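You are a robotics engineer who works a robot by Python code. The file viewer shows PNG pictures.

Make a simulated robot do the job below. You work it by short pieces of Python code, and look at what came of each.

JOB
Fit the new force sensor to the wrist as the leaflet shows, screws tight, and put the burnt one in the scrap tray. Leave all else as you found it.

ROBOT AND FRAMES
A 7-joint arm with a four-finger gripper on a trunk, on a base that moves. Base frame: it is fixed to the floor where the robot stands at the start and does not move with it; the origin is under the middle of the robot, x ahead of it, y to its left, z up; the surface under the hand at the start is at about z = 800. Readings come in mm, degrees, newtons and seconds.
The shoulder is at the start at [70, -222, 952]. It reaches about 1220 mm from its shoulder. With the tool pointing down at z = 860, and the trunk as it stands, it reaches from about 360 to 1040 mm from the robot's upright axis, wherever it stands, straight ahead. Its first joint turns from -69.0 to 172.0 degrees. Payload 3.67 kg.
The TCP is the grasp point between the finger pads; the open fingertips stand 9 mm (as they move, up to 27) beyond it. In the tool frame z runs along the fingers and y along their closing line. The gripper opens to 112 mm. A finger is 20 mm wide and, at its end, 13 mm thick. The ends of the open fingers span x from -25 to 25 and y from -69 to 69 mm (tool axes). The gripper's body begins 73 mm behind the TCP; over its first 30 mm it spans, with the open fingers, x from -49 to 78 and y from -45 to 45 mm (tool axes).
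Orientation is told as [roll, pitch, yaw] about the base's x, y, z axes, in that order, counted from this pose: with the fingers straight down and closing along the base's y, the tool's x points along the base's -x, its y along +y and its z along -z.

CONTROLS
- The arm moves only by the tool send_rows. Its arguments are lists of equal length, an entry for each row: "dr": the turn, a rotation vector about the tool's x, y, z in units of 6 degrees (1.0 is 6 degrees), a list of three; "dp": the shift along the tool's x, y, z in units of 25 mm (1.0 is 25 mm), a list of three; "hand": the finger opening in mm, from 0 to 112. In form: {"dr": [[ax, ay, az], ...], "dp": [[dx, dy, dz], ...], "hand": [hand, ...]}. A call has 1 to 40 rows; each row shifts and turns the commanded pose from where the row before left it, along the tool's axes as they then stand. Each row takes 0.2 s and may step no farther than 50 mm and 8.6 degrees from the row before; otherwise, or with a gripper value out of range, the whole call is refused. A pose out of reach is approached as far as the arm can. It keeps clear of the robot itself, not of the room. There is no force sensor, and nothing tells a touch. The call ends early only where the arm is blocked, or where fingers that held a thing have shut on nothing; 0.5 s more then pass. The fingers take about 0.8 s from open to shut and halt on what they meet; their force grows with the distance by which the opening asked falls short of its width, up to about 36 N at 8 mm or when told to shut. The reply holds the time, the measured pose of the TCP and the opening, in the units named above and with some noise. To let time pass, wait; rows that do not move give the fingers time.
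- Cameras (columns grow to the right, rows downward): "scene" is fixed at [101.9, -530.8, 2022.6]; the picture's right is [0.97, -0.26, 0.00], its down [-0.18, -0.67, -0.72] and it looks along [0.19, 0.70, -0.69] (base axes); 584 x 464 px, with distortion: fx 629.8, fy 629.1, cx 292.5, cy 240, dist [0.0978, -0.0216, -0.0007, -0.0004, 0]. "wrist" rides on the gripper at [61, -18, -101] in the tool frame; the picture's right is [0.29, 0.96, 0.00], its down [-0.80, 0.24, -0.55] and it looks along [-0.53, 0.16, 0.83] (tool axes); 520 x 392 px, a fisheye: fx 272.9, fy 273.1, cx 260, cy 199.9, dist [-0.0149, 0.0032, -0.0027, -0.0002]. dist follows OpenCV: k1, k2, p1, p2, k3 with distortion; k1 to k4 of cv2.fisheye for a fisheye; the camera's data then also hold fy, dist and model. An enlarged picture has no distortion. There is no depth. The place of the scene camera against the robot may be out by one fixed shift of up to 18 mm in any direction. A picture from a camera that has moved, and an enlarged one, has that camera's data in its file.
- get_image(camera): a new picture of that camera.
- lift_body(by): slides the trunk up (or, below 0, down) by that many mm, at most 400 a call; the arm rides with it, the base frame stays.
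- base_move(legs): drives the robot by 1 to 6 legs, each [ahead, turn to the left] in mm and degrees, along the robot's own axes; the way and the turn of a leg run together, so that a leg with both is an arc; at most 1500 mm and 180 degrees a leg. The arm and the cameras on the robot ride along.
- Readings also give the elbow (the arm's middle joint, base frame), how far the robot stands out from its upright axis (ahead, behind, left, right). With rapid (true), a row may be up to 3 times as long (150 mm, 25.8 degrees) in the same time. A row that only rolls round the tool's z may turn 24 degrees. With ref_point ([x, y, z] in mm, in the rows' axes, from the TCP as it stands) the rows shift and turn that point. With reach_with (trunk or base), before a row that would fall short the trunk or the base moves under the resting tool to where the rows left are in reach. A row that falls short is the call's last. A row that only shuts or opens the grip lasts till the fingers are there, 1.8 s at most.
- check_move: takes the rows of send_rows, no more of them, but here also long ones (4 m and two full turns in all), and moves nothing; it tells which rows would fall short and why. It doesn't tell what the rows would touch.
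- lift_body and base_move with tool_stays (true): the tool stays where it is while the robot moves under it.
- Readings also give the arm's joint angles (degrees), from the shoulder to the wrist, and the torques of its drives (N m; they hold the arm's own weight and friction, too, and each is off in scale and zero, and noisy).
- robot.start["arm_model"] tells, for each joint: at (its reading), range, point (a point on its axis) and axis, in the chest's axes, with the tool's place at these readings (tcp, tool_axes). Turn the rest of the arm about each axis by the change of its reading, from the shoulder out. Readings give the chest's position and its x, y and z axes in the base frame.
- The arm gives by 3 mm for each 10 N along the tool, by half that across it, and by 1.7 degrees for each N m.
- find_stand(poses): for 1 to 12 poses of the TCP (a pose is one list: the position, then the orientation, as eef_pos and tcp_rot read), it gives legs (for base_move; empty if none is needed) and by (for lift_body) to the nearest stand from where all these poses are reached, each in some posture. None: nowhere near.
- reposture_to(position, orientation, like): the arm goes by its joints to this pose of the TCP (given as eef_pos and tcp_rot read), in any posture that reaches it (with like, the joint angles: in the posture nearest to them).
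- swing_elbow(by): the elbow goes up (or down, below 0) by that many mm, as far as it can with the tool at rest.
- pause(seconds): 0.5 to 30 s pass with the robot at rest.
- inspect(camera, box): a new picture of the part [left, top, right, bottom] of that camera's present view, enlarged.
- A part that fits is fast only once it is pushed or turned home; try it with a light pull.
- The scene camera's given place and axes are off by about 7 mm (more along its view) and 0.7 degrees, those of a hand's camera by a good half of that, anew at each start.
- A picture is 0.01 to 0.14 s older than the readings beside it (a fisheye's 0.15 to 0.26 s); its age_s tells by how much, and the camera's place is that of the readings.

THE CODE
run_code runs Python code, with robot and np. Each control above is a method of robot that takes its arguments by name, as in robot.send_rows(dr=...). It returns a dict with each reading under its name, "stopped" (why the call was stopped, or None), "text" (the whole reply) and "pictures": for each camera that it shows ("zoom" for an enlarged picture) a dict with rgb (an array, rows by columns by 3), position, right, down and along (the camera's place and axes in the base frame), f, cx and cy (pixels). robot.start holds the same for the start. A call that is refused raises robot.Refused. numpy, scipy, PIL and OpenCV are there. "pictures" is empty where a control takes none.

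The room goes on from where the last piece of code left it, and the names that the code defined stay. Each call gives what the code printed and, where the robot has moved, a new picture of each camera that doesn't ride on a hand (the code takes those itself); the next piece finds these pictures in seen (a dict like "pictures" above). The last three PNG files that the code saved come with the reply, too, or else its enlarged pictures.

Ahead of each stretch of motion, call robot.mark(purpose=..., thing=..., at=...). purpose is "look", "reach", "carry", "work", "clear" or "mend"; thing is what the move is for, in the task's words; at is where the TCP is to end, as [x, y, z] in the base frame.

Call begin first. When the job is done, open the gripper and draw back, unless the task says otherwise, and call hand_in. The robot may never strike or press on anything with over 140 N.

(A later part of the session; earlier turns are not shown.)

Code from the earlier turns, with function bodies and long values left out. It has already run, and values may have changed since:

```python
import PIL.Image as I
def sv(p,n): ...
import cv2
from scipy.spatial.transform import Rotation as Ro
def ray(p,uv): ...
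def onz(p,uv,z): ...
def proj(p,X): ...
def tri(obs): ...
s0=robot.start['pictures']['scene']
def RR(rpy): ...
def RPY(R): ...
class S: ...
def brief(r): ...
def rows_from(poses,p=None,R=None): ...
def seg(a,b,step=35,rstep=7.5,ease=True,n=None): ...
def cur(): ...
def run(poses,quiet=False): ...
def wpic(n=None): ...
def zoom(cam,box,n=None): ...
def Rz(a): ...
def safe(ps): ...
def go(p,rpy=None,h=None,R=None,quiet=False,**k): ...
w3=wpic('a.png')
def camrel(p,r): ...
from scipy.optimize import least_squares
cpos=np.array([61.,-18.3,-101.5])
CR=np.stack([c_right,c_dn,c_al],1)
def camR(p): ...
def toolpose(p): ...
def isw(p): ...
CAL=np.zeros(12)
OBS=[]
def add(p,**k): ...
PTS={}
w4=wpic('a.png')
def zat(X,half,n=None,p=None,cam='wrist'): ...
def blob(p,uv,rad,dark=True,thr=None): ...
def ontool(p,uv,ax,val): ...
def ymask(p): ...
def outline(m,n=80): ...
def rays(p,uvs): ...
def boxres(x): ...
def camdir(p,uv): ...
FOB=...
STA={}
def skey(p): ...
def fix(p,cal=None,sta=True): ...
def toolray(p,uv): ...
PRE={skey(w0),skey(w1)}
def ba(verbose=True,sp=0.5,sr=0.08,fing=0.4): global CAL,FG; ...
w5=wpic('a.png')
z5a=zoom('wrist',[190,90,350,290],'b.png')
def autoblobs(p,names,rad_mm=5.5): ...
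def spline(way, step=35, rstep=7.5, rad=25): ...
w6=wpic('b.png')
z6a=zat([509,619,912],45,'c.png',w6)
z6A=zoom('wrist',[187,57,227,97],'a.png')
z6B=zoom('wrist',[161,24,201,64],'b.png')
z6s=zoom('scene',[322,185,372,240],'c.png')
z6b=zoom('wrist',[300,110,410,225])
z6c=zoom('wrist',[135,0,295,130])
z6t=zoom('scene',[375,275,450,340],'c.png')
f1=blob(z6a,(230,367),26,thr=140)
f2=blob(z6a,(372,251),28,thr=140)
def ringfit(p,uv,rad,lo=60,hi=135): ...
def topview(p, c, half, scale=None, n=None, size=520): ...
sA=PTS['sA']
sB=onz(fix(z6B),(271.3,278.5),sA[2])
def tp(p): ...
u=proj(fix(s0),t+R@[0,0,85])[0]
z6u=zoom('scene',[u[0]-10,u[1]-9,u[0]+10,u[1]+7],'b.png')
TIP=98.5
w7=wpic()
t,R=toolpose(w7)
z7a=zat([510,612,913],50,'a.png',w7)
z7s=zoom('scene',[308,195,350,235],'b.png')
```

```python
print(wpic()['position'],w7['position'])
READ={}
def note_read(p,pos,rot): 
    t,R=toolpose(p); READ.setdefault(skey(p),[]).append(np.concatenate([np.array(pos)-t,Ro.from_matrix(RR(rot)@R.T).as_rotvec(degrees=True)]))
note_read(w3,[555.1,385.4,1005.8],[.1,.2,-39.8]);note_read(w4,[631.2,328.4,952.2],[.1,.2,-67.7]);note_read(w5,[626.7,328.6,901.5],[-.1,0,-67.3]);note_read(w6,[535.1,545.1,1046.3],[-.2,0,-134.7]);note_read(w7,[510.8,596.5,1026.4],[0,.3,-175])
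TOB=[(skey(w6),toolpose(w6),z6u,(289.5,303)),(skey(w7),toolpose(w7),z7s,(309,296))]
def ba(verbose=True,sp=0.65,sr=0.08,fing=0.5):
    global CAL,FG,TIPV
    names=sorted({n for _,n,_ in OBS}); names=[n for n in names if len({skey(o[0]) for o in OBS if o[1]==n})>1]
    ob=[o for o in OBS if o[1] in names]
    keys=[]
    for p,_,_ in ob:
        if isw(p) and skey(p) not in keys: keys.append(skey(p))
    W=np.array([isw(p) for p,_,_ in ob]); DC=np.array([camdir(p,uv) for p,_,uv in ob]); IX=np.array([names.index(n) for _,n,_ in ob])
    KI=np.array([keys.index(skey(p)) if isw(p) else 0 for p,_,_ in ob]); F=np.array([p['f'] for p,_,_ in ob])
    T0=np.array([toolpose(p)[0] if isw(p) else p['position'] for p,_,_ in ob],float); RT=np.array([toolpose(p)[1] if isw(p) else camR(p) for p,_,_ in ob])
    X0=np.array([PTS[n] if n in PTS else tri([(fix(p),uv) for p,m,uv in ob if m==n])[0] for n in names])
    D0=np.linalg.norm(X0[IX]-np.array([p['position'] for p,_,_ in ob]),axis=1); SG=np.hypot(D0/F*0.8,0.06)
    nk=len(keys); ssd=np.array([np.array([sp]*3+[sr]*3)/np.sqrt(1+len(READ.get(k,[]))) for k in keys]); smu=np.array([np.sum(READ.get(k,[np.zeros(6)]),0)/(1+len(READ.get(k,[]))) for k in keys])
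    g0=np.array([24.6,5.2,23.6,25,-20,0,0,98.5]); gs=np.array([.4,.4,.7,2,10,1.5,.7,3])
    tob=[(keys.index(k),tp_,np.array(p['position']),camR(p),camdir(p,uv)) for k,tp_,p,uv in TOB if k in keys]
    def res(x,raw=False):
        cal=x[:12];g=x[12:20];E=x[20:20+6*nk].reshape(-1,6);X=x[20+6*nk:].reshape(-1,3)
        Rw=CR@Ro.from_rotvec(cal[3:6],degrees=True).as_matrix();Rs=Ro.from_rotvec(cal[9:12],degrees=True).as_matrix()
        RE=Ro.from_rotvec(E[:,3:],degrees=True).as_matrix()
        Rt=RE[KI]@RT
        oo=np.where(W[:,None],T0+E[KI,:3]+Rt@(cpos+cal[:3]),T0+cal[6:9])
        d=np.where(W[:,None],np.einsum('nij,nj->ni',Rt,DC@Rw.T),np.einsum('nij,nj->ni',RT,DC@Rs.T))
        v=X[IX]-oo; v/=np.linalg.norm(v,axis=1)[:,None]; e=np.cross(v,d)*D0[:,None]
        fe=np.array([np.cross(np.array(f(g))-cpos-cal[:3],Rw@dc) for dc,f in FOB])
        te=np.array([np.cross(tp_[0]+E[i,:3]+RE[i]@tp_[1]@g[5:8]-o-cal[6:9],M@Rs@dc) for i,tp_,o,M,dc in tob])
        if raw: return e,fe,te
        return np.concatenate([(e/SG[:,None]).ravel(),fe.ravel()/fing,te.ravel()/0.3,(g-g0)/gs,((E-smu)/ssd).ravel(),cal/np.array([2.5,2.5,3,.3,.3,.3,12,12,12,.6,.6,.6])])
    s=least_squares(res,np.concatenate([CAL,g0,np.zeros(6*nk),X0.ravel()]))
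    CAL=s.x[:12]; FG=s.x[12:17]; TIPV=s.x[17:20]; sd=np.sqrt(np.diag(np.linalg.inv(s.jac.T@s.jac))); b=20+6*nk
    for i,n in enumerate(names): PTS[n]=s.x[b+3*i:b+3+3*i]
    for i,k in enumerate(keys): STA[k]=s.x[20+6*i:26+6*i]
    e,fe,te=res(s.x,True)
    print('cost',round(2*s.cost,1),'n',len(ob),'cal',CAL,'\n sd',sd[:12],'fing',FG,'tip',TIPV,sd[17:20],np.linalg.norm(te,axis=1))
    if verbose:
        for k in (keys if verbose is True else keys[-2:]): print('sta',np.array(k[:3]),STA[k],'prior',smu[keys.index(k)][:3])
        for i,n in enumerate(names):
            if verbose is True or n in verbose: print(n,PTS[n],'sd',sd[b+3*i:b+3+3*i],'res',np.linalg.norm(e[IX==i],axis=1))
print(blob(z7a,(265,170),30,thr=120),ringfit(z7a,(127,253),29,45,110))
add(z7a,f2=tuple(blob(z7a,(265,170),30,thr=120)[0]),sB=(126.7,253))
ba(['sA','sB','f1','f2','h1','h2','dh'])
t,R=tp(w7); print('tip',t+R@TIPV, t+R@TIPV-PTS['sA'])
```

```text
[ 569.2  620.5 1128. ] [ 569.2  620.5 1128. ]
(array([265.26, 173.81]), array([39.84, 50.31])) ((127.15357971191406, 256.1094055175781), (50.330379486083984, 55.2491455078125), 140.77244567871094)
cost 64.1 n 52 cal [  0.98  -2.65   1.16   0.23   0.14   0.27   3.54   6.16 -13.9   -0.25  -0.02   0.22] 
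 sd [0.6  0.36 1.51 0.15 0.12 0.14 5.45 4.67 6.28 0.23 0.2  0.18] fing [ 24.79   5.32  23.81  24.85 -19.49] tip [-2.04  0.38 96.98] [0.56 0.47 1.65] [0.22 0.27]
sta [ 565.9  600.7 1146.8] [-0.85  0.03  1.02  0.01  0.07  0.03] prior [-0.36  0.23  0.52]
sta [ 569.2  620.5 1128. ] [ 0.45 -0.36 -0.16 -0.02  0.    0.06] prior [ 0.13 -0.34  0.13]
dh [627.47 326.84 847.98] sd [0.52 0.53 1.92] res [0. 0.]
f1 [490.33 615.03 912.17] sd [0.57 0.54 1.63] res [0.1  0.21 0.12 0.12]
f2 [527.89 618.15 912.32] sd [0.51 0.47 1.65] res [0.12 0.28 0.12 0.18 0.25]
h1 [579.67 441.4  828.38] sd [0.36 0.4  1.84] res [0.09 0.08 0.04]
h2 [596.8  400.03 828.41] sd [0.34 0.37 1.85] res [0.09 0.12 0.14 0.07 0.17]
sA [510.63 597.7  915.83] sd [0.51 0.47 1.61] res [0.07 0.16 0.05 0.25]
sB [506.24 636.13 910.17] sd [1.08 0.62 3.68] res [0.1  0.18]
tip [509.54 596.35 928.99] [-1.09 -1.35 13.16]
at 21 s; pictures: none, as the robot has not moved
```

```python
from scipy.ndimage import map_coordinates, gaussian_filter1d
def circ(p,c,rad,win=1.2,sign=1,arc=None,it=3,fixr=False):
    # circle on a level plane; sign +1: brighter outside
    q=fix(p); g=np.asarray(p['rgb']).astype(float).mean(2); c=np.array(c,float)
    A=np.radians(np.linspace(0,360,90,endpoint=False) if arc is None else np.linspace(*arc,70))
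    for k in range(it):
        w=win*(1,0.6,0.35,0.35)[k]; rr=rad+np.linspace(-w,w,61)
        X=c+np.stack([np.cos(A)[:,None]*rr,np.sin(A)[:,None]*rr,np.zeros((len(A),61))],-1)
        uv=proj(q,X.reshape(-1,3)); v=map_coordinates(g,[uv[:,1],uv[:,0]],order=1,mode='nearest').reshape(len(A),61)
        d=gaussian_filter1d(v,1.5,axis=1,order=1,mode='nearest'); d=np.abs(d) if sign==0 else d*sign
        j=d.argmax(1); st=d.max(1); ok=(j>1)&(j<59)&(st>0.25*np.percentile(st,80))
        Pq=X[np.arange(len(A)),j][ok,:2]
        s=least_squares(lambda x:np.append(np.linalg.norm(Pq-x[:2],axis=1)-(rad if fixr else x[2]),(x[2]-rad)*0.01),[c[0],c[1],rad],loss='cauchy',f_scale=0.08)
        c[:2]=s.x[:2]; rad=s.x[2]
    return c,rad,tuple(proj(q,c)[0]),float(np.mean(np.abs(s.fun)<0.12)*ok.mean())
z7b=zoom('wrist',[196,86,252,136],'a.png')
OBS[:]=[o for o in OBS if not(o[1] in('f2','sB','f1','sA') and skey(o[0]) in (skey(w6),skey(w7)))]
for p,n,uv,rad,sg,z,w in [(z6a,'f1',(230,367.5),3,1,912.2,1),(z6a,'f2',(371.5,250.5),3,1,912.2,1),(z6A,'sA',(264.5,280.5),4.35,-1,915.8,.6),(z6B,'sB',(271.3,278.5),4.35,-1,915.8,.6)]:
    o=circ(p,onz(fix(p),uv,z),rad,w,sg); print(n,o); add(p,**{n:o[2]})
for n,uv,rad,sg,z,w in [('f2',(265.5,170.5),3,1,912.2,1),('sB',(126.7,253),4.35,-1,915.8,.6)]:
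    o=circ(z7b,onz(fix(z7a),uv,z),rad,w,sg); print(n,o); add(z7b,**{n:o[2]})
ba(['sA','sB','f1','f2','h1','h2','dh'])
t,R=tp(w7); print('tip',t+R@TIPV, t+R@TIPV-PTS['sA'])
z7c=zoom('wrist',[190,90,350,290],'b.png')
z7t=zoom('scene',[322,212,340,228],'c.png'); print(proj(fix(z7t),[t+R@TIPV,PTS['sA'],PTS['sA']+[0,0,12],PTS['sA']+[0,0,40]]))
```

```text
f1 (array([490.32, 614.96, 912.2 ]), np.float64(3.225676708304376), (np.float64(229.50651676263556), np.float64(367.8002649112848)), 0.9010989010989011)
f2 (array([528.01, 618.15, 912.2 ]), np.float64(3.2493370244384576), (np.float64(371.3376270569952), np.float64(250.52239558837016)), 0.978021978021978)
sA (array([510.69, 597.6 , 915.8 ]), np.float64(4.349488878745243), (np.float64(264.9859717488333), np.float64(281.0626691978698)), 1.0)
sB (array([507.49, 635.37, 915.8 ]), np.float64(4.347103708409203), (np.float64(271.294112636215), np.float64(279.0998017350621)), 1.0)
f2 (array([528.01, 618.41, 912.2 ]), np.float64(3.259445765037614), (np.float64(415.18256103332476), np.float64(137.4988859997154)), 1.0)
sB (array([507.66, 635.63, 915.8 ]), np.float64(4.325500170949727), (np.float64(196.175895165001), np.float64(270.6999338880843)), 1.0)
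cost 57.6 n 52 cal [  0.87  -2.61   1.24   0.27   0.14   0.3    3.2    6.37 -12.16  -0.29  -0.     0.28] 
 sd [0.6  0.36 1.51 0.15 0.12 0.14 5.45 4.67 6.27 0.23 0.2  0.18] fing [ 24.78   5.32  23.79  24.89 -19.46] tip [-1.98  0.44 96.89] [0.56 0.47 1.65] [0.19 0.22]
sta [ 565.9  600.7 1146.8] [-0.83  0.12  0.99  0.02  0.07  0.04] prior [-0.36  0.23  0.52]
sta [ 569.2  620.5 1128. ] [ 0.4  -0.46 -0.12 -0.02  0.    0.05] prior [ 0.13 -0.34  0.13]
dh [627.54 326.84 847.59] sd [0.52 0.53 1.92] res [0.02 0.02]
f1 [490.43 615.14 912.18] sd [0.57 0.54 1.63] res [0.08 0.23 0.12 0.04]
f2 [528.1  618.25 912.22] sd [0.51 0.46 1.65] res [0.08 0.21 0.14 0.04 0.07]
h1 [579.76 441.5  828.02] sd [0.36 0.4  1.84] res [0.08 0.08 0.04]
h2 [596.87 400.11 828.05] sd [0.34 0.37 1.85] res [0.11 0.14 0.15 0.07 0.18]
sA [510.76 597.78 915.81] sd [0.5  0.47 1.61] res [0.07 0.16 0.26 0.05]
sB [507.56 635.54 915.4 ] sd [0.97 0.57 3.25] res [0.03 0.03]
tip [509.56 596.18 929.13] [-1.2  -1.6  13.32]
[[284.67 240.33]
 [285.53 292.31]
 [288.33 238.64]
 [294.98 111.21]]
at 21 s; pictures: a.png, b.png, c.png
```

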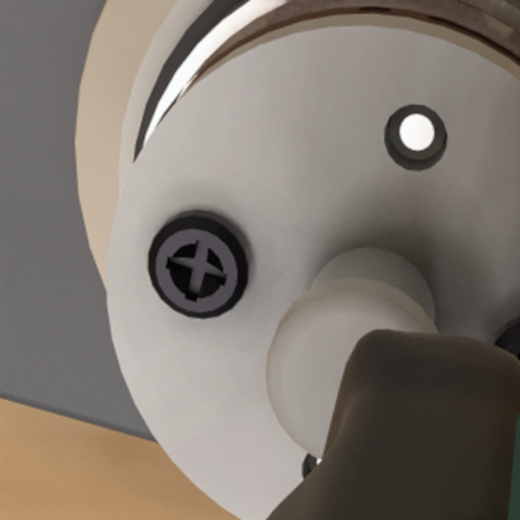

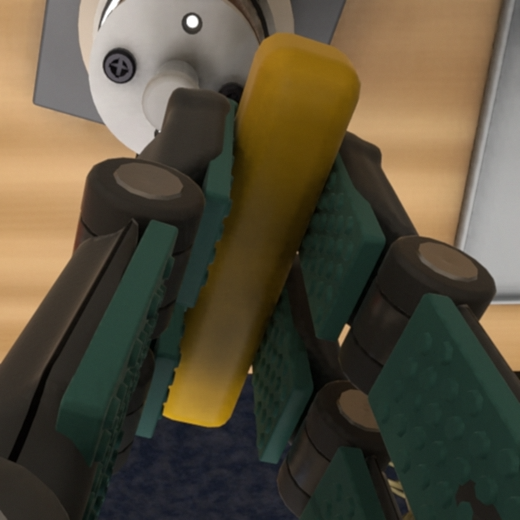

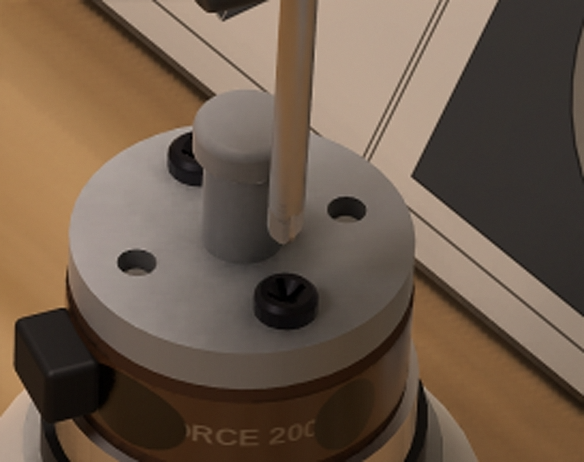

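```python
t5,R5=tp(w5); print('hole in tool',R5.T@(PTS['dh']-t5))
robot.mark(purpose='work',thing='first screw: seat the driver',at=[512,598.6,1009])
p0=S.p.copy()
ps=[(p0+[1.2,1.55,-3],S.R,0),(p0+[1.2,1.55,-7],S.R,0),(p0+[1.2,1.55,-11],S.R,0),(p0+[1.2,1.55,-14],S.R,0),(p0+[1.2,1.55,-16],S.R,0),(p0+[1.2,1.55,-17.5],S.R,0)]
r=run(ps)
def look(r=None):
    r=S.last if r is None else r
    w=wpic(); 
    if skey(w) not in READ: note_read(w,r['eef_pos'],r['tcp_rot'])
    t,R=toolpose(w); print('cam-pose',t,RPY(R),'mean-cmd',(t+r['eef_pos'])/2-S.p); return w
w8=look()
z8b=zoom('wrist',[186,86,256,146],'a.png')
z8t=zoom('scene',[322,212,340,228],'c.png')
```

```text
hole in tool [-1.25  0.82 54.39]
t 22.1 pos [511.6, 598.8, 1010.5] rot [-0.1, 0.1, -175.1] gap 18.0 stop None 
  q [126.4, 27.9, 67.4, 86.5, 121.7, 88.7, 102.0] 
  tq [43.46, -4.36, 12.7, -7.64, -0.43, -0.38, 0.5] elbow [620.8, 128.5, 1225.0] cmd [ 512.2   598.65 1008.  ] [   0.     0.  -175.4]
cam-pose [ 510.79  598.62 1010.82] [  -0.22    0.01 -175.08] mean-cmd [-1.01  0.06  2.66]
at 22 s; pictures: scene, a.png, c.png
```

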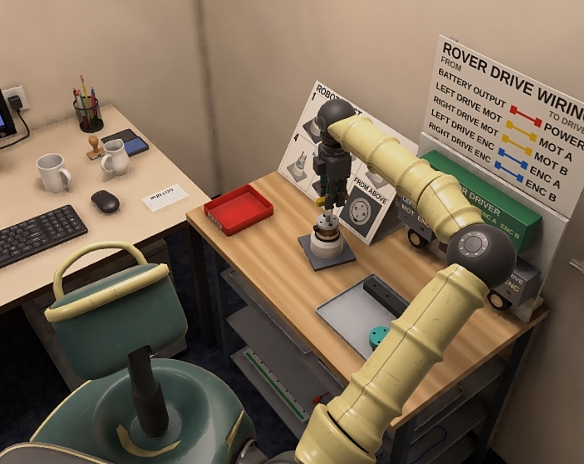

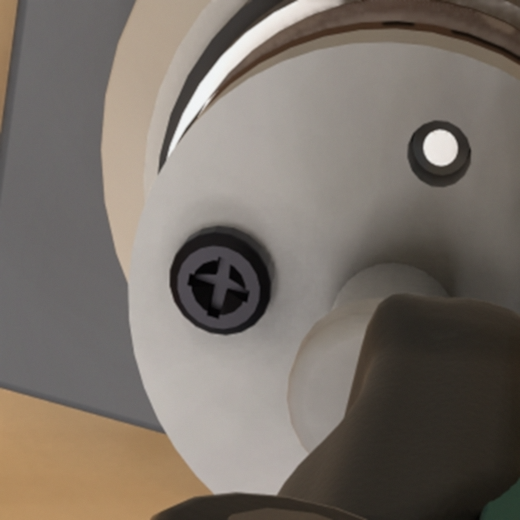

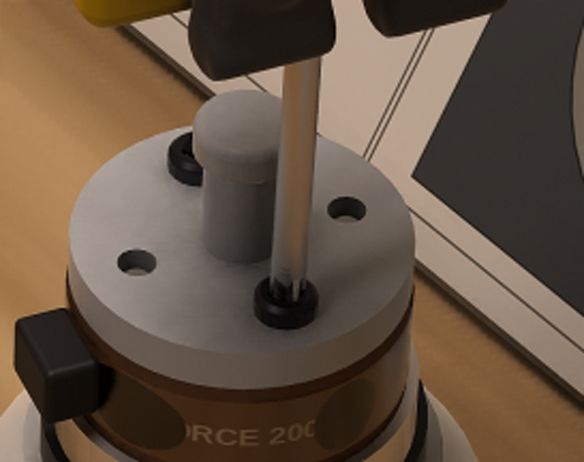

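```python
TIPV_=np.array([-1.8,0.45,97.])
def twist(deg,dz=0,per=18,ref=None,quiet=False):
    # deg>0: anticlockwise seen from above, about the tool's z through ref
    ref=TIPV_ if ref is None else np.array(ref,float)
    n=max(1,int(np.ceil(abs(deg)/per))); t=np.arange(n+1)/n; u=np.diff(0.6*t+0.4*(3*t*t-2*t**3))
    r=robot.send_rows(dr=[[0,0,float(-deg*a/6)] for a in u],dp=[[0,0,float(-dz*a/25)] for a in u],hand=[float(S.h)]*n,ref_point=ref.tolist())
    c=S.p+S.R@ref-S.R[:,2]*dz; S.R=S.R@Rz(-deg); S.p=c-S.R@ref; S.last=r
    if r['stopped'] or 'out of reach' in r['text']: print(r['text'])
    if not quiet: brief(r)
    return r
robot.mark(purpose='work',thing='first screw: loosen',at=[512,598.6,1007])
run([(S.p+[0,0,-2],S.R,0)])
r=twist(45,per=6)
w9=look(); sv(w9,'b.png')
z9b=zoom('wrist',[150,50,350,290],'a.png')
z9t=zoom('scene',[300,205,360,275],'c.png')
```

```text
t 22.6 pos [511.3, 598.5, 1010.5] rot [-0.3, 0.2, -175.1] gap 18.0 stop None 
  q [126.5, 27.9, 67.4, 86.6, 121.5, 88.5, 102.1] 
  tq [40.67, -4.58, 11.58, -6.89, -0.41, -0.42, 0.61] elbow [620.8, 128.5, 1225.0] cmd [ 512.2   598.65 1006.  ] [   0.     0.  -175.4]
t 24.6 pos [510.6, 600.0, 1010.1] rot [0.4, 0.2, -130.5] gap 18.0 stop None 
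  q [122.2, 28.8, 73.8, 86.2, 117.4, 92.7, 59.5] 
  tq [41.99, -5.16, 12.49, -5.96, -0.24, -0.71, 0.44] elbow [635.7, 140.8, 1195.7] cmd [ 511.27  599.72 1006.  ] [   0.     0.  -130.4]
cam-pose [ 509.55  598.87 1010.69] [   0.42    0.14 -130.57] mean-cmd [-1.19 -0.28  4.39]
at 25 s; pictures: scene, b.png, a.png, c.png
```

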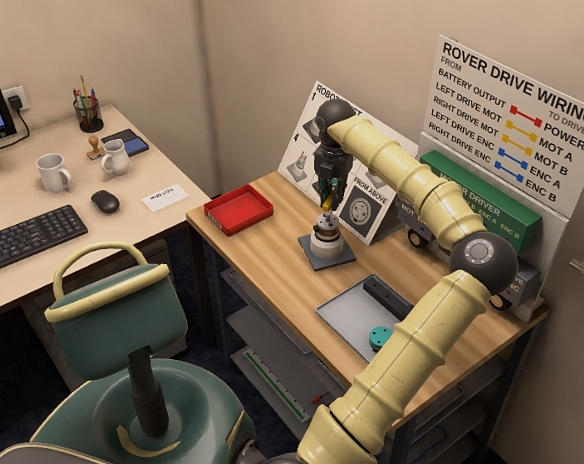

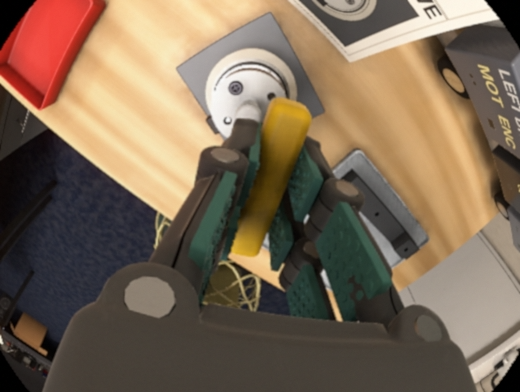

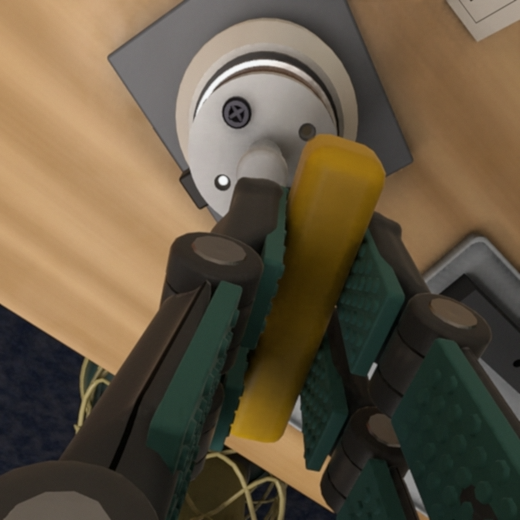

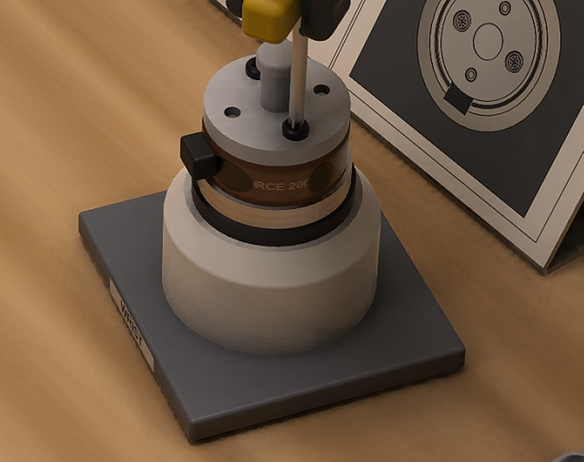

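```python
FEAT={'f1':(3.24,1),'f2':(3.24,1),'sA':(4.34,-1),'sB':(4.34,-1)}
def measure(w,names,addit=True,half=28,minq=0.55,sh=None):
    out={}
    for n in names:
        uv=proj(fix(w),PTS[n])[0]
        if not(5<uv[0]<515 and 5<uv[1]<300): continue
        z=zat(PTS[n],half,None,w); rad,sg=FEAT[n]; best=None
        for dx,dy in [(0,0),(1,0),(-1,0),(0,1),(0,-1),(1.3,1.3),(-1.3,1.3),(1.3,-1.3),(-1.3,-1.3)]:
            try: o=circ(z,PTS[n]+[dx,dy,0],rad,1.0,sg,fixr=True)
            except Exception as e: continue
            if best is None or o[3]>best[3]: best=o
            if best[3]>0.9: break
        if best is None: continue
        try: best=circ(z,best[0],rad,0.4,sg,it=1)
        except Exception: continue
        ok=best[3]>minq and abs(best[1]-rad)<0.15
        print(n,best[0]-PTS[n],round(best[1],2),round(best[3],2),ok)
        if ok:
            out[n]=(z,best)
            if addit: add(z,**{n:best[2]})
    return out
measure(w9,['f1','f2','sB'])
r=twist(215,dz=0.5,per=16)
w10=look(); measure(w10,['f1','f2','sB'])
zoom('wrist',[190,60,350,220],'a.png')
z10t=zoom('scene',[322,212,340,228],'c.png')
```

```text
f1 [-1.38 -0.94  0.  ] 3.27 1.0 True
f2 [-1.61 -0.3   0.  ] 3.26 0.86 True
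sB [-1.75 -0.8   0.  ] 4.34 1.0 True
t 27.8 pos [509.5, 596.6, 1010.9] rot [-0.1, -0.3, 84.4] gap 18.0 stop None 
  q [112.4, 30.5, 88.8, 86.7, 108.7, 101.0, -151.4] 
  tq [42.67, -3.25, 12.35, -3.47, -0.4, 0.22, 0.64] elbow [658.4, 153.6, 1128.0] cmd [ 510.72  596.22 1006.5 ] [ 0.   0.  84.6]
cam-pose [ 508.86  596.15 1011.17] [-0.2  -0.22 84.37] mean-cmd [-1.54  0.15  4.54]
f1 [-0.56  1.55  0.  ] 3.25 0.36 False
f2 [ 1.04 -0.37  0.  ] 3.25 0.46 False
sB [-0.92 -1.48  0.  ] 4.36 0.4 False
at 28 s; pictures: scene, a.png, c.png
```

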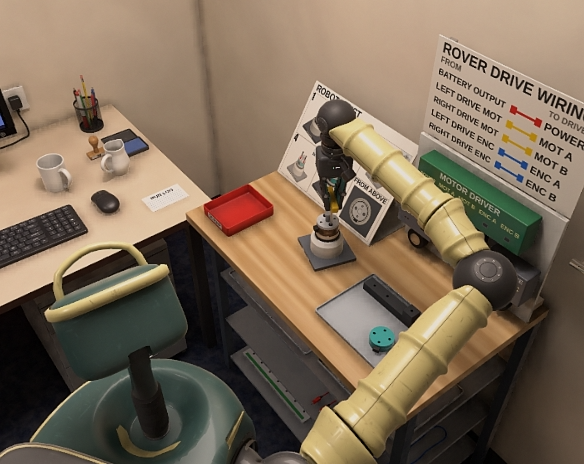

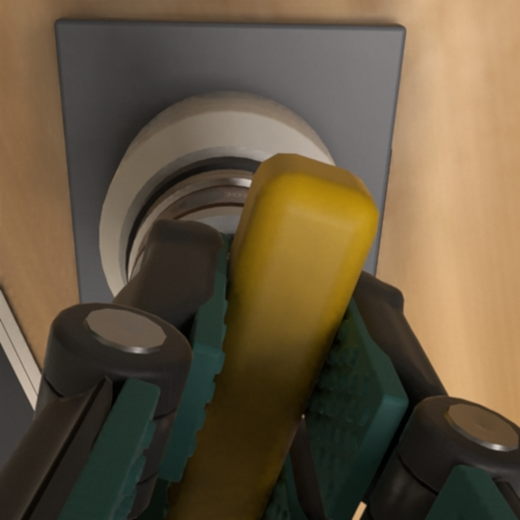

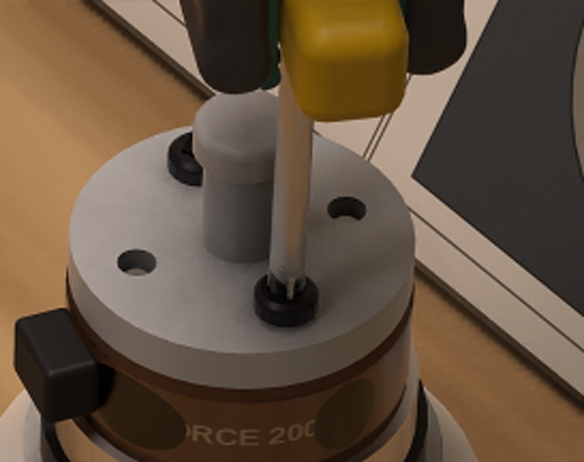

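```python
SB=[322,212,340,228]
def edge_row(p,cols,rows):
    g=np.asarray(p['rgb']).astype(float).mean(2)[rows[0]:rows[1],cols[0]:cols[1]].mean(1)
    d=gaussian_filter1d(g,1.5,order=1); j=d.argmax(); a,b,c=d[j-1:j+2]; return rows[0]+j+0.5*(a-c)/(a-2*b+c)
baseA=edge_row(z7t,(278,294),(305,340))
def riseA(p): return (baseA-edge_row(p,(278,294),(290,340)))/4.47
print([round(riseA(p),2) for p in (z7t,z8t,z10t)])
def trows(deg,dz=0,per=18,n=None):
    n=max(1,int(np.ceil(abs(deg)/per))) if n is None else n
    t=np.arange(n+1)/n; u=np.diff(0.6*t+0.4*(3*t*t-2*t**3)); return [(deg*a,dz*a) for a in u]
def tsend(rows,ref=None,quiet=False):
    ref=TIPV_ if ref is None else np.array(ref,float)
    r=robot.send_rows(dr=[[0,0,float(-a/6)] for a,b in rows],dp=[[0,0,float(-b/25)] for a,b in rows],hand=[float(S.h)]*len(rows),ref_point=ref.tolist())
    deg=sum(a for a,b in rows); dz=sum(b for a,b in rows)
    c=S.p+S.R@ref-S.R[:,2]*dz; S.R=S.R@Rz(-deg); S.p=c-S.R@ref; S.last=r
    if r['stopped'] or 'out of reach' in r['text']: print(r['text']); raise RuntimeError('short')
    if not quiet: brief(r)
    return r
tsend(trows(0,10,n=2)+trows(-270,per=19.5))
w11=look(); measure(w11,['f2','sB'])
z=zoom('scene',SB,'a.png'); print(riseA(z))
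TOB.append((skey(w11),toolpose(w11),z,(0,0))); TOB.pop()
ba(['sA','sB']); t,R=tp(w11); print('tip',t+R@TIPV, t+R@TIPV-PTS['sA']); z11t=z
```

```text
[np.float64(0.0), np.float64(-0.01), np.float64(0.48)]
t 31.4 pos [510.8, 599.4, 1016.9] rot [0.0, 0.0, 174.7] gap 18.0 stop None 
  q [136.5, 22.4, 51.6, 85.8, 133.7, 80.9, 105.2] 
  tq [45.16, -3.71, 12.32, -13.23, -0.47, -0.5, 0.41] elbow [568.0, 122.5, 1295.4] cmd [ 512.28  598.34 1016.5 ] [  0.    0.  174.6]
cam-pose [ 511.38  598.19 1016.94] [  0.07   0.08 174.6 ] mean-cmd [-1.19  0.46  0.42]
f2 [-0.57 -0.36  0.  ] 3.28 1.0 True
sB [-0.27  0.13  0.  ] 4.35 1.0 True
0.4771723847654629
cost 90.3 n 57 cal [  1.32  -2.7    0.86   0.18   0.14   0.2    4.51   7.77 -11.96  -0.36  -0.05   0.16] 
 sd [0.57 0.35 1.5  0.14 0.11 0.12 5.36 4.54 6.08 0.23 0.2  0.17] fing [ 24.87   5.34  23.91  24.94 -19.5 ] tip [-1.94  0.26 97.3 ] [0.52 0.46 1.61] [0.18 0.24]
sta [ 534.6  657.4 1112.2] [ 1.03  0.71 -0.17  0.03 -0.03 -0.01] prior [ 0.52  0.56 -0.29]
sta [ 573.7  610.8 1118.5] [-0.04  0.23 -0.15  0.03  0.03  0.08] prior [-0.29  0.6  -0.02]
sA [510.22 597.89 915.58] sd [0.39 0.37 1.57] res [0.07 0.18 0.23 0.04]
sB [507.06 635.78 915.81] sd [0.46 0.39 1.66] res [0.07 0.04 0.22 0.27]
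tip [509.45 598.27 919.48] [-0.77  0.38  3.9 ]
at 31 s; pictures: scene, a.png
```

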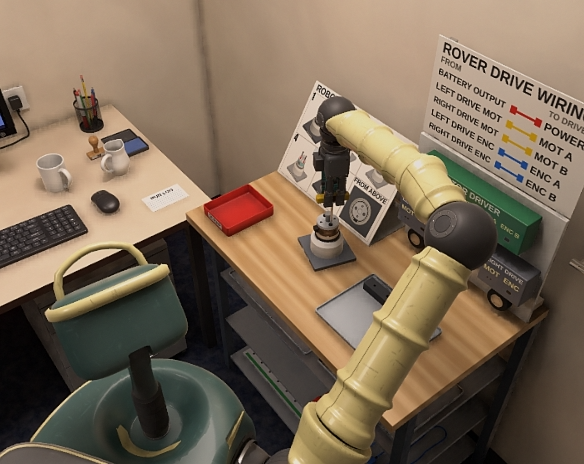

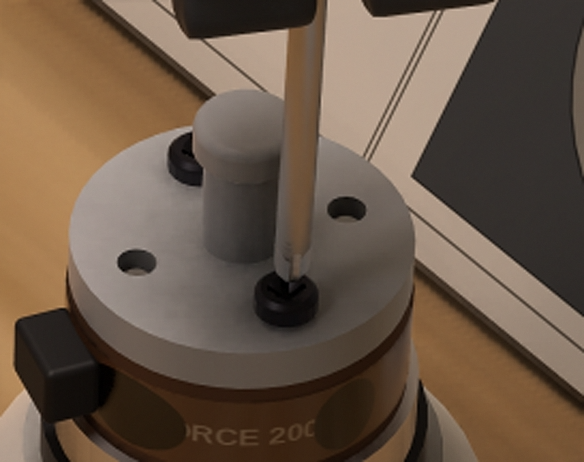

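```python
z11c=zoom('wrist',[190,90,350,290],'b.png')
def hends(p):
    m=ymask(p); a=np.asarray(p['rgb']).astype(float); m=(a[...,2]<0.42*a[...,0])&(a[...,0]>60)
    top=np.mean([np.argmax(m[20:100,c])+20 for c in range(285,325)]); bot=np.mean([445-np.argmax(m[445:380:-1,c]) for c in range(180,215)]); rt=np.mean([375-np.argmax(m[r_,375:320:-1]) for r_ in range(90,120)])
    return np.round([top,bot,rt],1)
print(hends(z5a),hends(z7c),hends(z11c))
TIPV_=np.array([-0.5,0.3,97.3])
p0=S.p+[-0.6,0.1,0]
run([(p0+[0,0,-3],S.R,0),(p0+[0,0,-6],S.R,0),(p0+[0,0,-8.5],S.R,0)]); look()
tsend(trows(270,0.5,per=18)); look()
z=zoom('scene',SB,'a.png'); print(riseA(z), hends(zoom('wrist',[190,90,350,290])))
```

```text
[ 38.3 423.9 355.3] [ 38.6 424.7 354.9] [ 38.7 424.7 354.5]
t 32.4 pos [509.6, 598.4, 1012.3] rot [0.1, 0.1, 174.8] gap 18.0 stop None 
  q [136.2, 22.5, 51.5, 86.2, 133.5, 80.3, 105.2] 
  tq [39.9, -3.34, 9.55, -9.8, -0.41, -0.36, 0.5] elbow [569.6, 124.3, 1288.1] cmd [ 511.68  598.44 1008.  ] [  0.    0.  174.6]
cam-pose [ 510.95  597.96 1012.02] [  0.06   0.09 174.82] mean-cmd [-1.4  -0.25  4.16]
t 35.8 pos [510.0, 597.9, 1012.6] rot [0.3, -0.3, 84.3] gap 18.0 stop None 
  q [112.3, 30.7, 88.9, 86.6, 108.9, 100.9, -151.6] 
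  tq [44.57, -2.66, 13.62, -4.31, -0.98, 0.05, 0.47] elbow [659.2, 152.2, 1130.7] cmd [ 511.4   597.66 1008.5 ] [ 0.   0.  84.6]
cam-pose [ 510.27  595.78 1011.4 ] [ 0.35 -0.36 84.41] mean-cmd [-1.26 -0.82  3.5 ]
0.07383837890802221 [ 39.3 423.5 354.8]
at 36 s; pictures: scene, b.png, a.png
```

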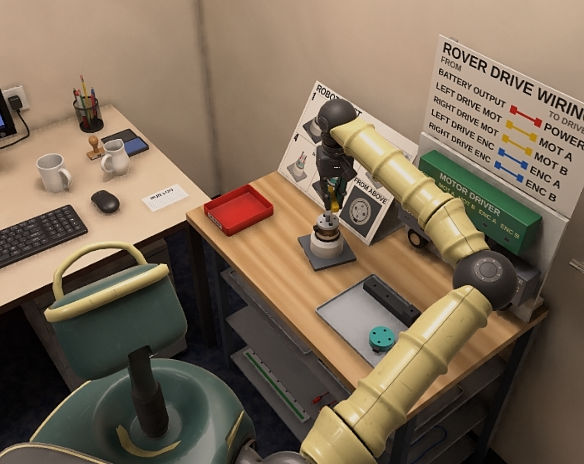

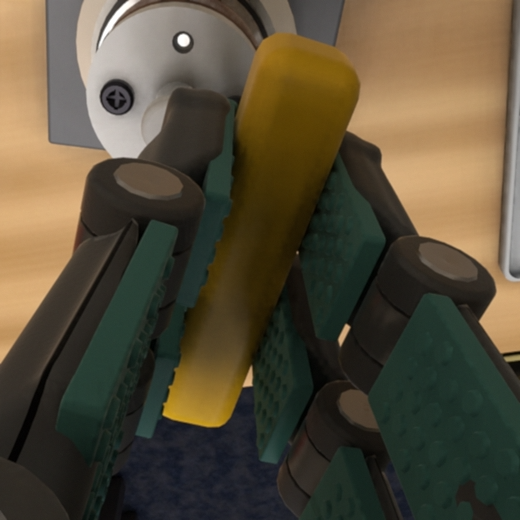

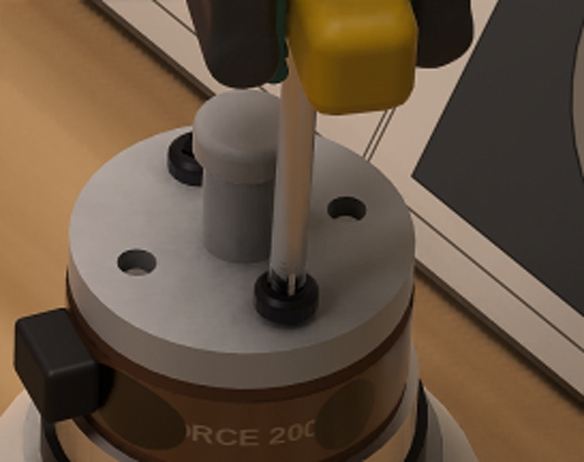

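```python
z12t=z
def avgzoom(cam,box,n=6):
    L=[zoom(cam,box) for i in range(n)]; q=dict(L[0]); q['rgb']=np.mean([np.asarray(a['rgb'],float) for a in L],0); return q
z12t=avgzoom('scene',SB)
def prof(p,cols,rows): return np.asarray(p['rgb']).astype(float).mean(2)[rows[0]:rows[1],cols[0]:cols[1]].mean(1)
for p in (z7t,z8t,z10t,z11t,z12t): print(np.round(prof(p,(278,294),(318,334))).astype(int),np.round(prof(p,(260,266),(272,292))).astype(int))
def crop(p,b,s=5,gam=0.55):
    a=np.asarray(p['rgb']).astype(float)[b[1]:b[3],b[0]:b[2]]; return cv2.resize((255*(np.clip(a,0,255)/255)**gam).astype('uint8'),None,fx=s,fy=s,interpolation=cv2.INTER_CUBIC)
I.fromarray(np.hstack([crop(p,(245,235,330,340),3) for p in (z7t,z8t,z10t,z11t,z12t)])).save('a.png')
```

```text
[11 11 10 10 11 10 11 11 10  5 10 29 49 56 57 60] [61 63 64 64 65 63 59 49 37 24 19 16 13 14 13 13 14 14 13 13]
[10 11 10 10 10 10 10 10 10  5 10 27 46 53 54 57] [53 53 54 54 54 53 51 43 33 23 17 14 12 12 12 12 12 13 12 12]
[14 14 14 14 14 14 13  8 15 33 48 50 51 58 64 70] [67 68 66 58 47 34 26 18 15 14 14 14 13 14 14 14 14 15 16 15]
[12 12 12 12 12 12 11  8 13 26 37 39 40 45 50 56] [57 58 57 51 42 32 25 17 16 15 13 13 13 13 13 13 13 13 13 15]
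[15 15 15 15 15 16 19 23 28 32 40 49 58 64 68 74] [58 47 35 24 20 15 15 14 14 15 16 16 15 15 16 16 16 16 17 17]
at 36 s; pictures: a.png
```

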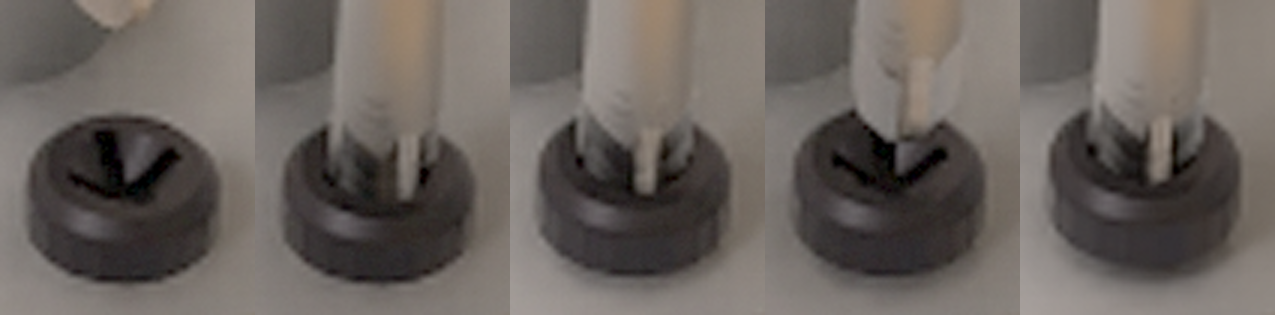

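```python
for n in ('f2','sB'):
    best=max((circ(z8b,PTS[n]+[dx,dy,0],FEAT[n][0],1.0,FEAT[n][1],fixr=True) for dx in(-1,0,1) for dy in(-1,0,1)),key=lambda o:o[3]); print(n,best[0]-PTS[n],best[3]); add(z8b,**{n:best[2]})
def pnp(w,zprior=True):
    ob=[(n,camdir(p,uv)) for p,n,uv in OBS if skey(p)==skey(w) and n in FEAT]
    t,R=toolpose(w); Rc=CR@Ro.from_rotvec(CAL[3:6],degrees=True).as_matrix()
    def f(x):
        Rr=Rz(x[3])@R; o=t+x[:3]+Rr@(cpos+CAL[:3])
        return np.concatenate([np.cross(PTS[n]-o,Rr@Rc@d)/0.05 for n,d in ob]+[[x[2]/0.6]])
    s=least_squares(f,np.zeros(4)); return t+s.x[:3],Rz(s.x[3])@R,s.x
for nm,w in (('w6',w6),('w7',w7),('w8',w8),('w9',w9),('w11',w11)):
    t,R,x=pnp(w); print(nm,x,'sA in tool',R.T@(PTS['sA']-t))
def topedge(p,c,r0,r1):
    g=prof(p,(c-3,c+3),(r0,r1)); d=gaussian_filter1d(np.log(g+15),1.5,order=1); j=d.argmin(); a,b,c_=d[j-1:j+2]; return r0+j+0.5*(a-c_)/(a-2*b+c_)
for p in (z7t,z8t,z10t,z11t,z12t): print(topedge(p,263,255,295),topedge(p,311,255,295))
```

```text
f2 [-0.93  0.37  0.  ] 1.0
sB [-0.85  0.29  0.  ] 1.0
w6 [-1.2   0.31  0.64  0.2 ] sA in tool [ 20.54 -54.35 130.41]
w7 [ 0.06 -0.37  0.32  0.12] sA in tool [ -0.93  -1.03 110.89]
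w8 [ 1.   -0.33  0.47 -0.03] sA in tool [-1.62  0.63 95.71]
w9 [ 0.91  0.8   0.21 -0.54] sA in tool [-1.74  0.3  95.32]
w11 [ 0.46  0.17 -0.19  1.22] sA in tool [ -1.72   0.47 101.16]
280.2584603699748 282.85353949211407
280.3913561281509 282.7777858226751
277.0508641872006 279.7076855819615
277.0871841182974 279.8081125260993
274.075549717363 276.2053508568168
at 36 s; pictures: none, as the robot has not moved
```

```python
OBS[:]=[o for o in OBS if skey(o[0]) not in (skey(w9),skey(w11))]
TIPV_=np.array([-1.7,0.45,97.3])
def riseA(p): return (281.55-(topedge(p,263,245,295)+topedge(p,311,245,295))/2)/4.47
def tippose(c,z,R=None):
    R=S.R if R is None else R; v=R@TIPV_; return (np.array([c[0]-v[0],c[1]-v[1],z]),R,S.h)
def meanz(): 
    w=wpic(); return (toolpose(w)[0][2]+S.last['eef_pos'][2])/2
def stroke(c,zseat,back=275,fwd=275,press=2.5):
    # zseat: true TCP height with the tip home
    run([tippose(c,zseat+2),tippose(c,zseat+5)],quiet=True)
    tsend(trows(-back,per=19.5),quiet=True)
    run([tippose(c,zseat+2),tippose(c,zseat-0.5),tippose(c,zseat-0.7-press)],quiet=True); za_=meanz()
    tsend(trows(fwd,fwd/360*1.0,per=18)); return za_,meanz()
cA=np.array([510.45,598.05])
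print(stroke(cA,1011.8))
z13t=avgzoom('scene',SB); print(riseA(z13t)); sv(z13t,'a.png')
```

```text
t 44.6 pos [510.8, 597.0, 1012.7] rot [0.1, -0.5, 84.6] gap 18.0 stop None 
  q [112.6, 30.8, 88.6, 86.9, 109.0, 100.5, -151.7] 
  tq [43.75, -2.3, 13.76, -3.92, -0.52, 0.14, 0.5] elbow [659.5, 150.2, 1132.2] cmd [ 510.74  596.32 1009.36] [ 0.   0.  84.6]
(np.float64(1012.1202038410938), np.float64(1012.7219862662992))
2.2038004851062842
at 45 s; pictures: scene, a.png
```

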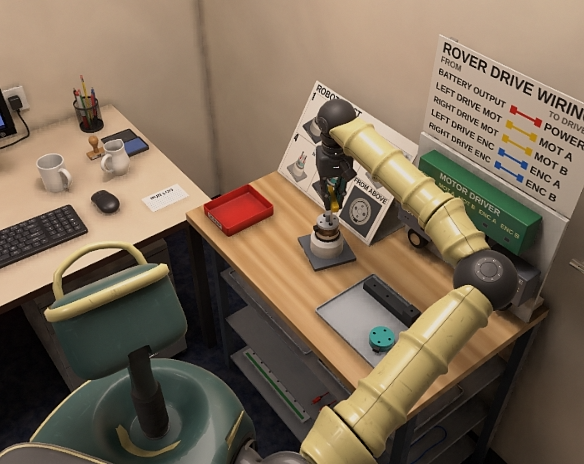

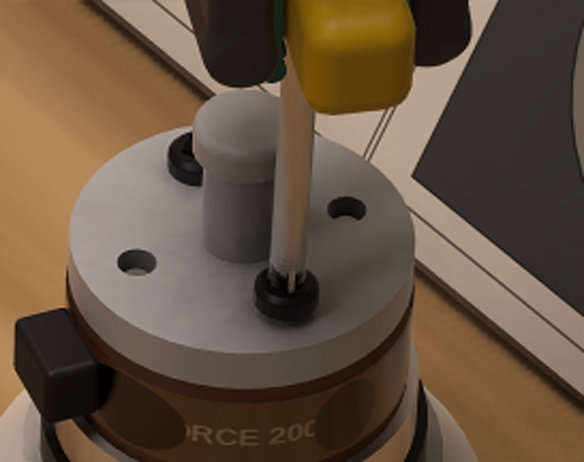

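```python
print(stroke(cA,1012.6))
z14t=avgzoom('scene',SB); print(riseA(z14t)); sv(z14t,'a.png')
```

```text
t 53.4 pos [509.8, 596.7, 1013.5] rot [-0.1, -0.3, 84.6] gap 18.0 stop None 
  q [112.6, 30.5, 88.7, 86.6, 108.9, 101.0, -151.9] 
  tq [43.36, -2.08, 13.58, -4.35, -0.42, 0.28, 0.45] elbow [661.1, 148.7, 1131.0] cmd [ 510.74  596.32 1010.16] [ 0.   0.  84.6]
(np.float64(1013.4799732900185), np.float64(1013.7735643733711))
2.897045799751897
at 53 s; pictures: scene, a.png
```

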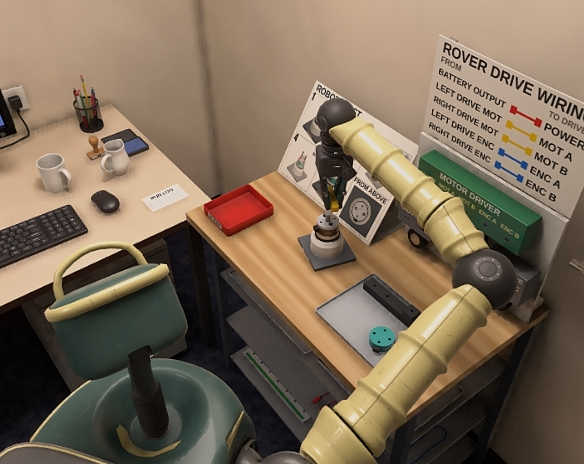

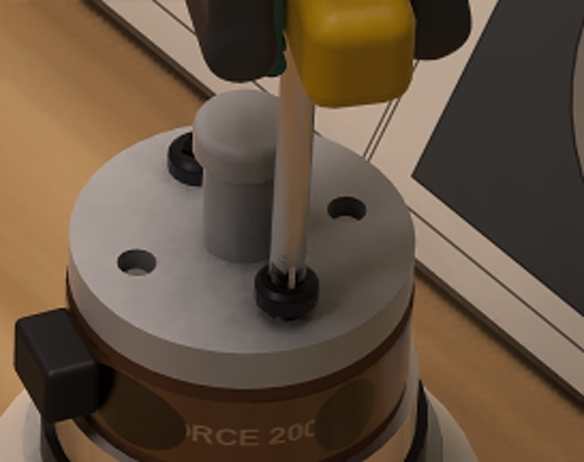

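```python
def stroke(c,zseat,back=275,fwd=275,press=2.5,chk=None):
    run([tippose(c,zseat+2),tippose(c,zseat+5)],quiet=True)
    if chk is not None:
        z=avgzoom('scene',SB,3); v=chk[0](z); print('lifted: rise',v)
        if abs(v-chk[1])>0.8: sv(z,'b.png'); raise RuntimeError('screw moved')
    tsend(trows(-back,per=19.5),quiet=True)
    run([tippose(c,zseat+2),tippose(c,zseat-0.5),tippose(c,zseat-0.7-press)],quiet=True); za_=meanz()
    tsend(trows(fwd,fwd/360*1.0,per=18)); return za_,meanz()
print(stroke(cA,1013.4,chk=(riseA,2.9)))
z15t=avgzoom('scene',SB); print(riseA(z15t)); sv(z15t,'a.png')
```

```text
lifted: rise 2.9205501432187413
t 61.9 pos [508.8, 596.8, 1013.5] rot [0.5, -0.3, 84.5] gap 18.0 stop None 
  q [112.7, 30.7, 88.7, 86.5, 109.2, 100.8, -151.8] 
  tq [43.85, -2.65, 12.59, -3.8, -0.3, 0.49, 0.5] elbow [660.0, 149.6, 1129.9] cmd [ 510.74  596.32 1010.96] [ 0.   0.  84.6]
(np.float64(1014.1319586924296), np.float64(1013.7153983584644))
3.624123707323843
at 62 s; pictures: scene, a.png
```

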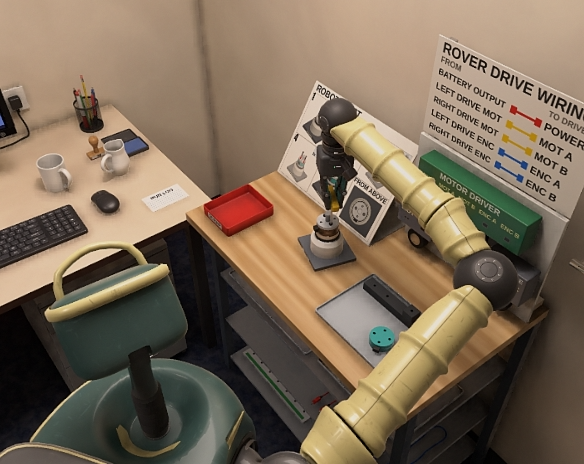

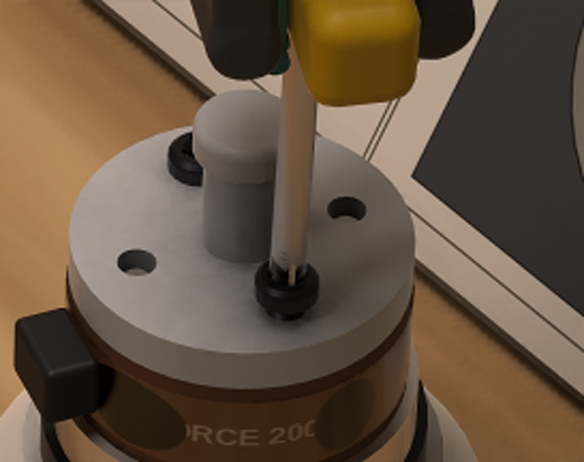

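```python
print(stroke(cA,1014.0,chk=(riseA,3.62)))
z16t=avgzoom('scene',SB); print(riseA(z16t)); sv(z16t,'a.png')
```

```text
lifted: rise 3.4098101115813777
t 70.7 pos [509.8, 597.2, 1015.3] rot [0.2, -0.4, 84.6] gap 18.0 stop None 
  q [112.6, 30.6, 88.9, 86.6, 109.1, 101.0, -151.8] 
  tq [43.32, -2.46, 13.25, -3.23, -0.42, 0.5, 0.59] elbow [660.3, 151.1, 1132.4] cmd [ 510.74  596.32 1011.56] [ 0.   0.  84.6]
(np.float64(1013.7314845321882), np.float64(1014.8200751761784))
4.400079701540726
at 71 s; pictures: scene, a.png
```

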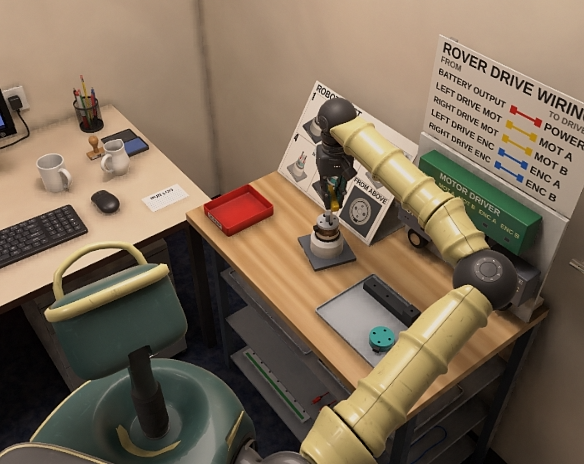

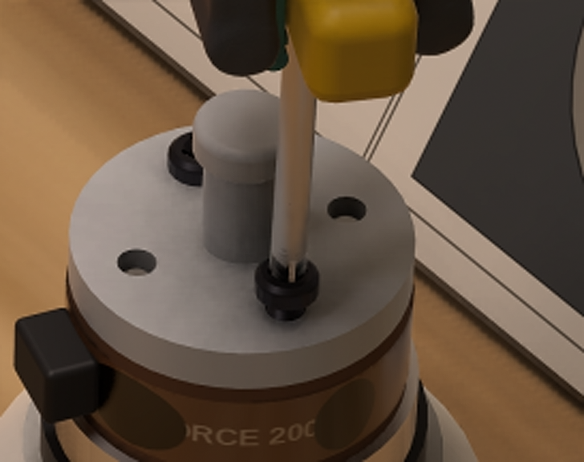

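```python
def riseA(p): return (281.55-(topedge(p,264,225,290)+topedge(p,312,225,290))/2)/4.47
def riseA(p,exp=4.4):
    c=int(round(exp*0.23)); r0=int(281-exp*4.47)
    return (281.55-(topedge(p,263+c,r0-14,r0+12)+topedge(p,311+c,r0-12,r0+14))/2)/4.47
ra=riseA(z16t); print(ra); hist=[]
for k in range(3):
    print(stroke(cA,1010.4+ra,chk=(lambda p:riseA(p,ra),ra)))
    z=avgzoom('scene',SB); v=riseA(z,ra); print('rise',v); hist.append(z); d=v-ra; ra=v
    if d<0.55: break
sv(z,'a.png')
```

```text
4.399809332214981
lifted: rise 4.247869587370641
t 79.4 pos [509.5, 596.8, 1015.4] rot [0.0, -0.4, 84.7] gap 18.0 stop None 
  q [112.9, 30.6, 88.5, 86.6, 109.1, 100.9, -151.9] 
  tq [43.97, -2.25, 13.39, -4.56, -0.35, 0.22, 0.53] elbow [660.0, 151.2, 1131.4] cmd [ 510.74  596.32 1012.36] [ 0.   0.  84.6]
(np.float64(1015.5370161235007), np.float64(1015.8277616549915))
rise 4.675660948865439
at 79 s; pictures: scene, a.png
```

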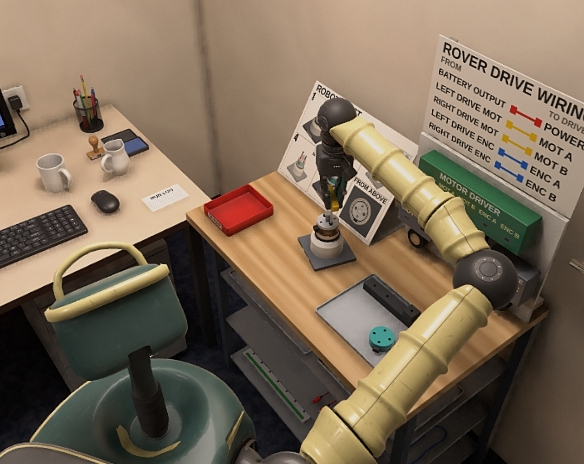

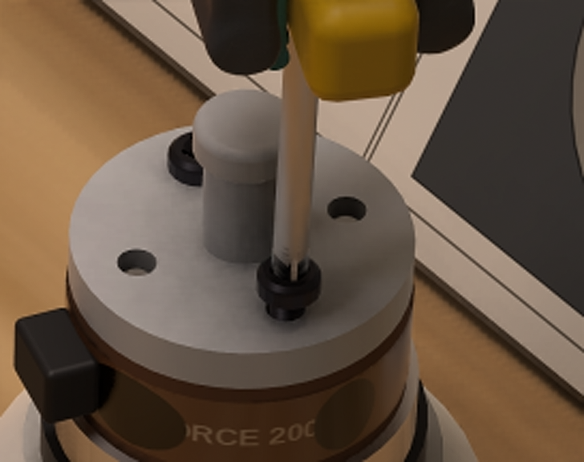

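```python
robot.mark(purpose='carry',thing='screwdriver to the second screw',at=[507,636,1020])
run([tippose(cA,1017),tippose(cA,1022),tippose(cA,1027),tippose(cA,1027)])
z18t=avgzoom('scene',SB); print(riseA(z18t)); sv(z18t,'a.png')
w18=look(); z18=zoom('wrist',[230,90,300,150],'b.png')
```

```text
t 80.3 pos [509.3, 595.6, 1027.2] rot [-0.3, 0.1, 84.6] gap 18.0 stop None 
  q [113.7, 30.1, 88.6, 85.7, 109.6, 102.0, -152.2] 
  tq [49.43, -3.2, 17.08, -5.24, -0.43, -0.38, 0.56] elbow [655.4, 151.2, 1138.2] cmd [ 510.74  596.32 1027.  ] [ 0.   0.  84.6]
4.849226329832617
cam-pose [ 509.46  594.99 1025.62] [-0.26 -0.   84.7 ] mean-cmd [-1.36 -1.02 -0.59]
at 80 s; pictures: scene, a.png, b.png
```

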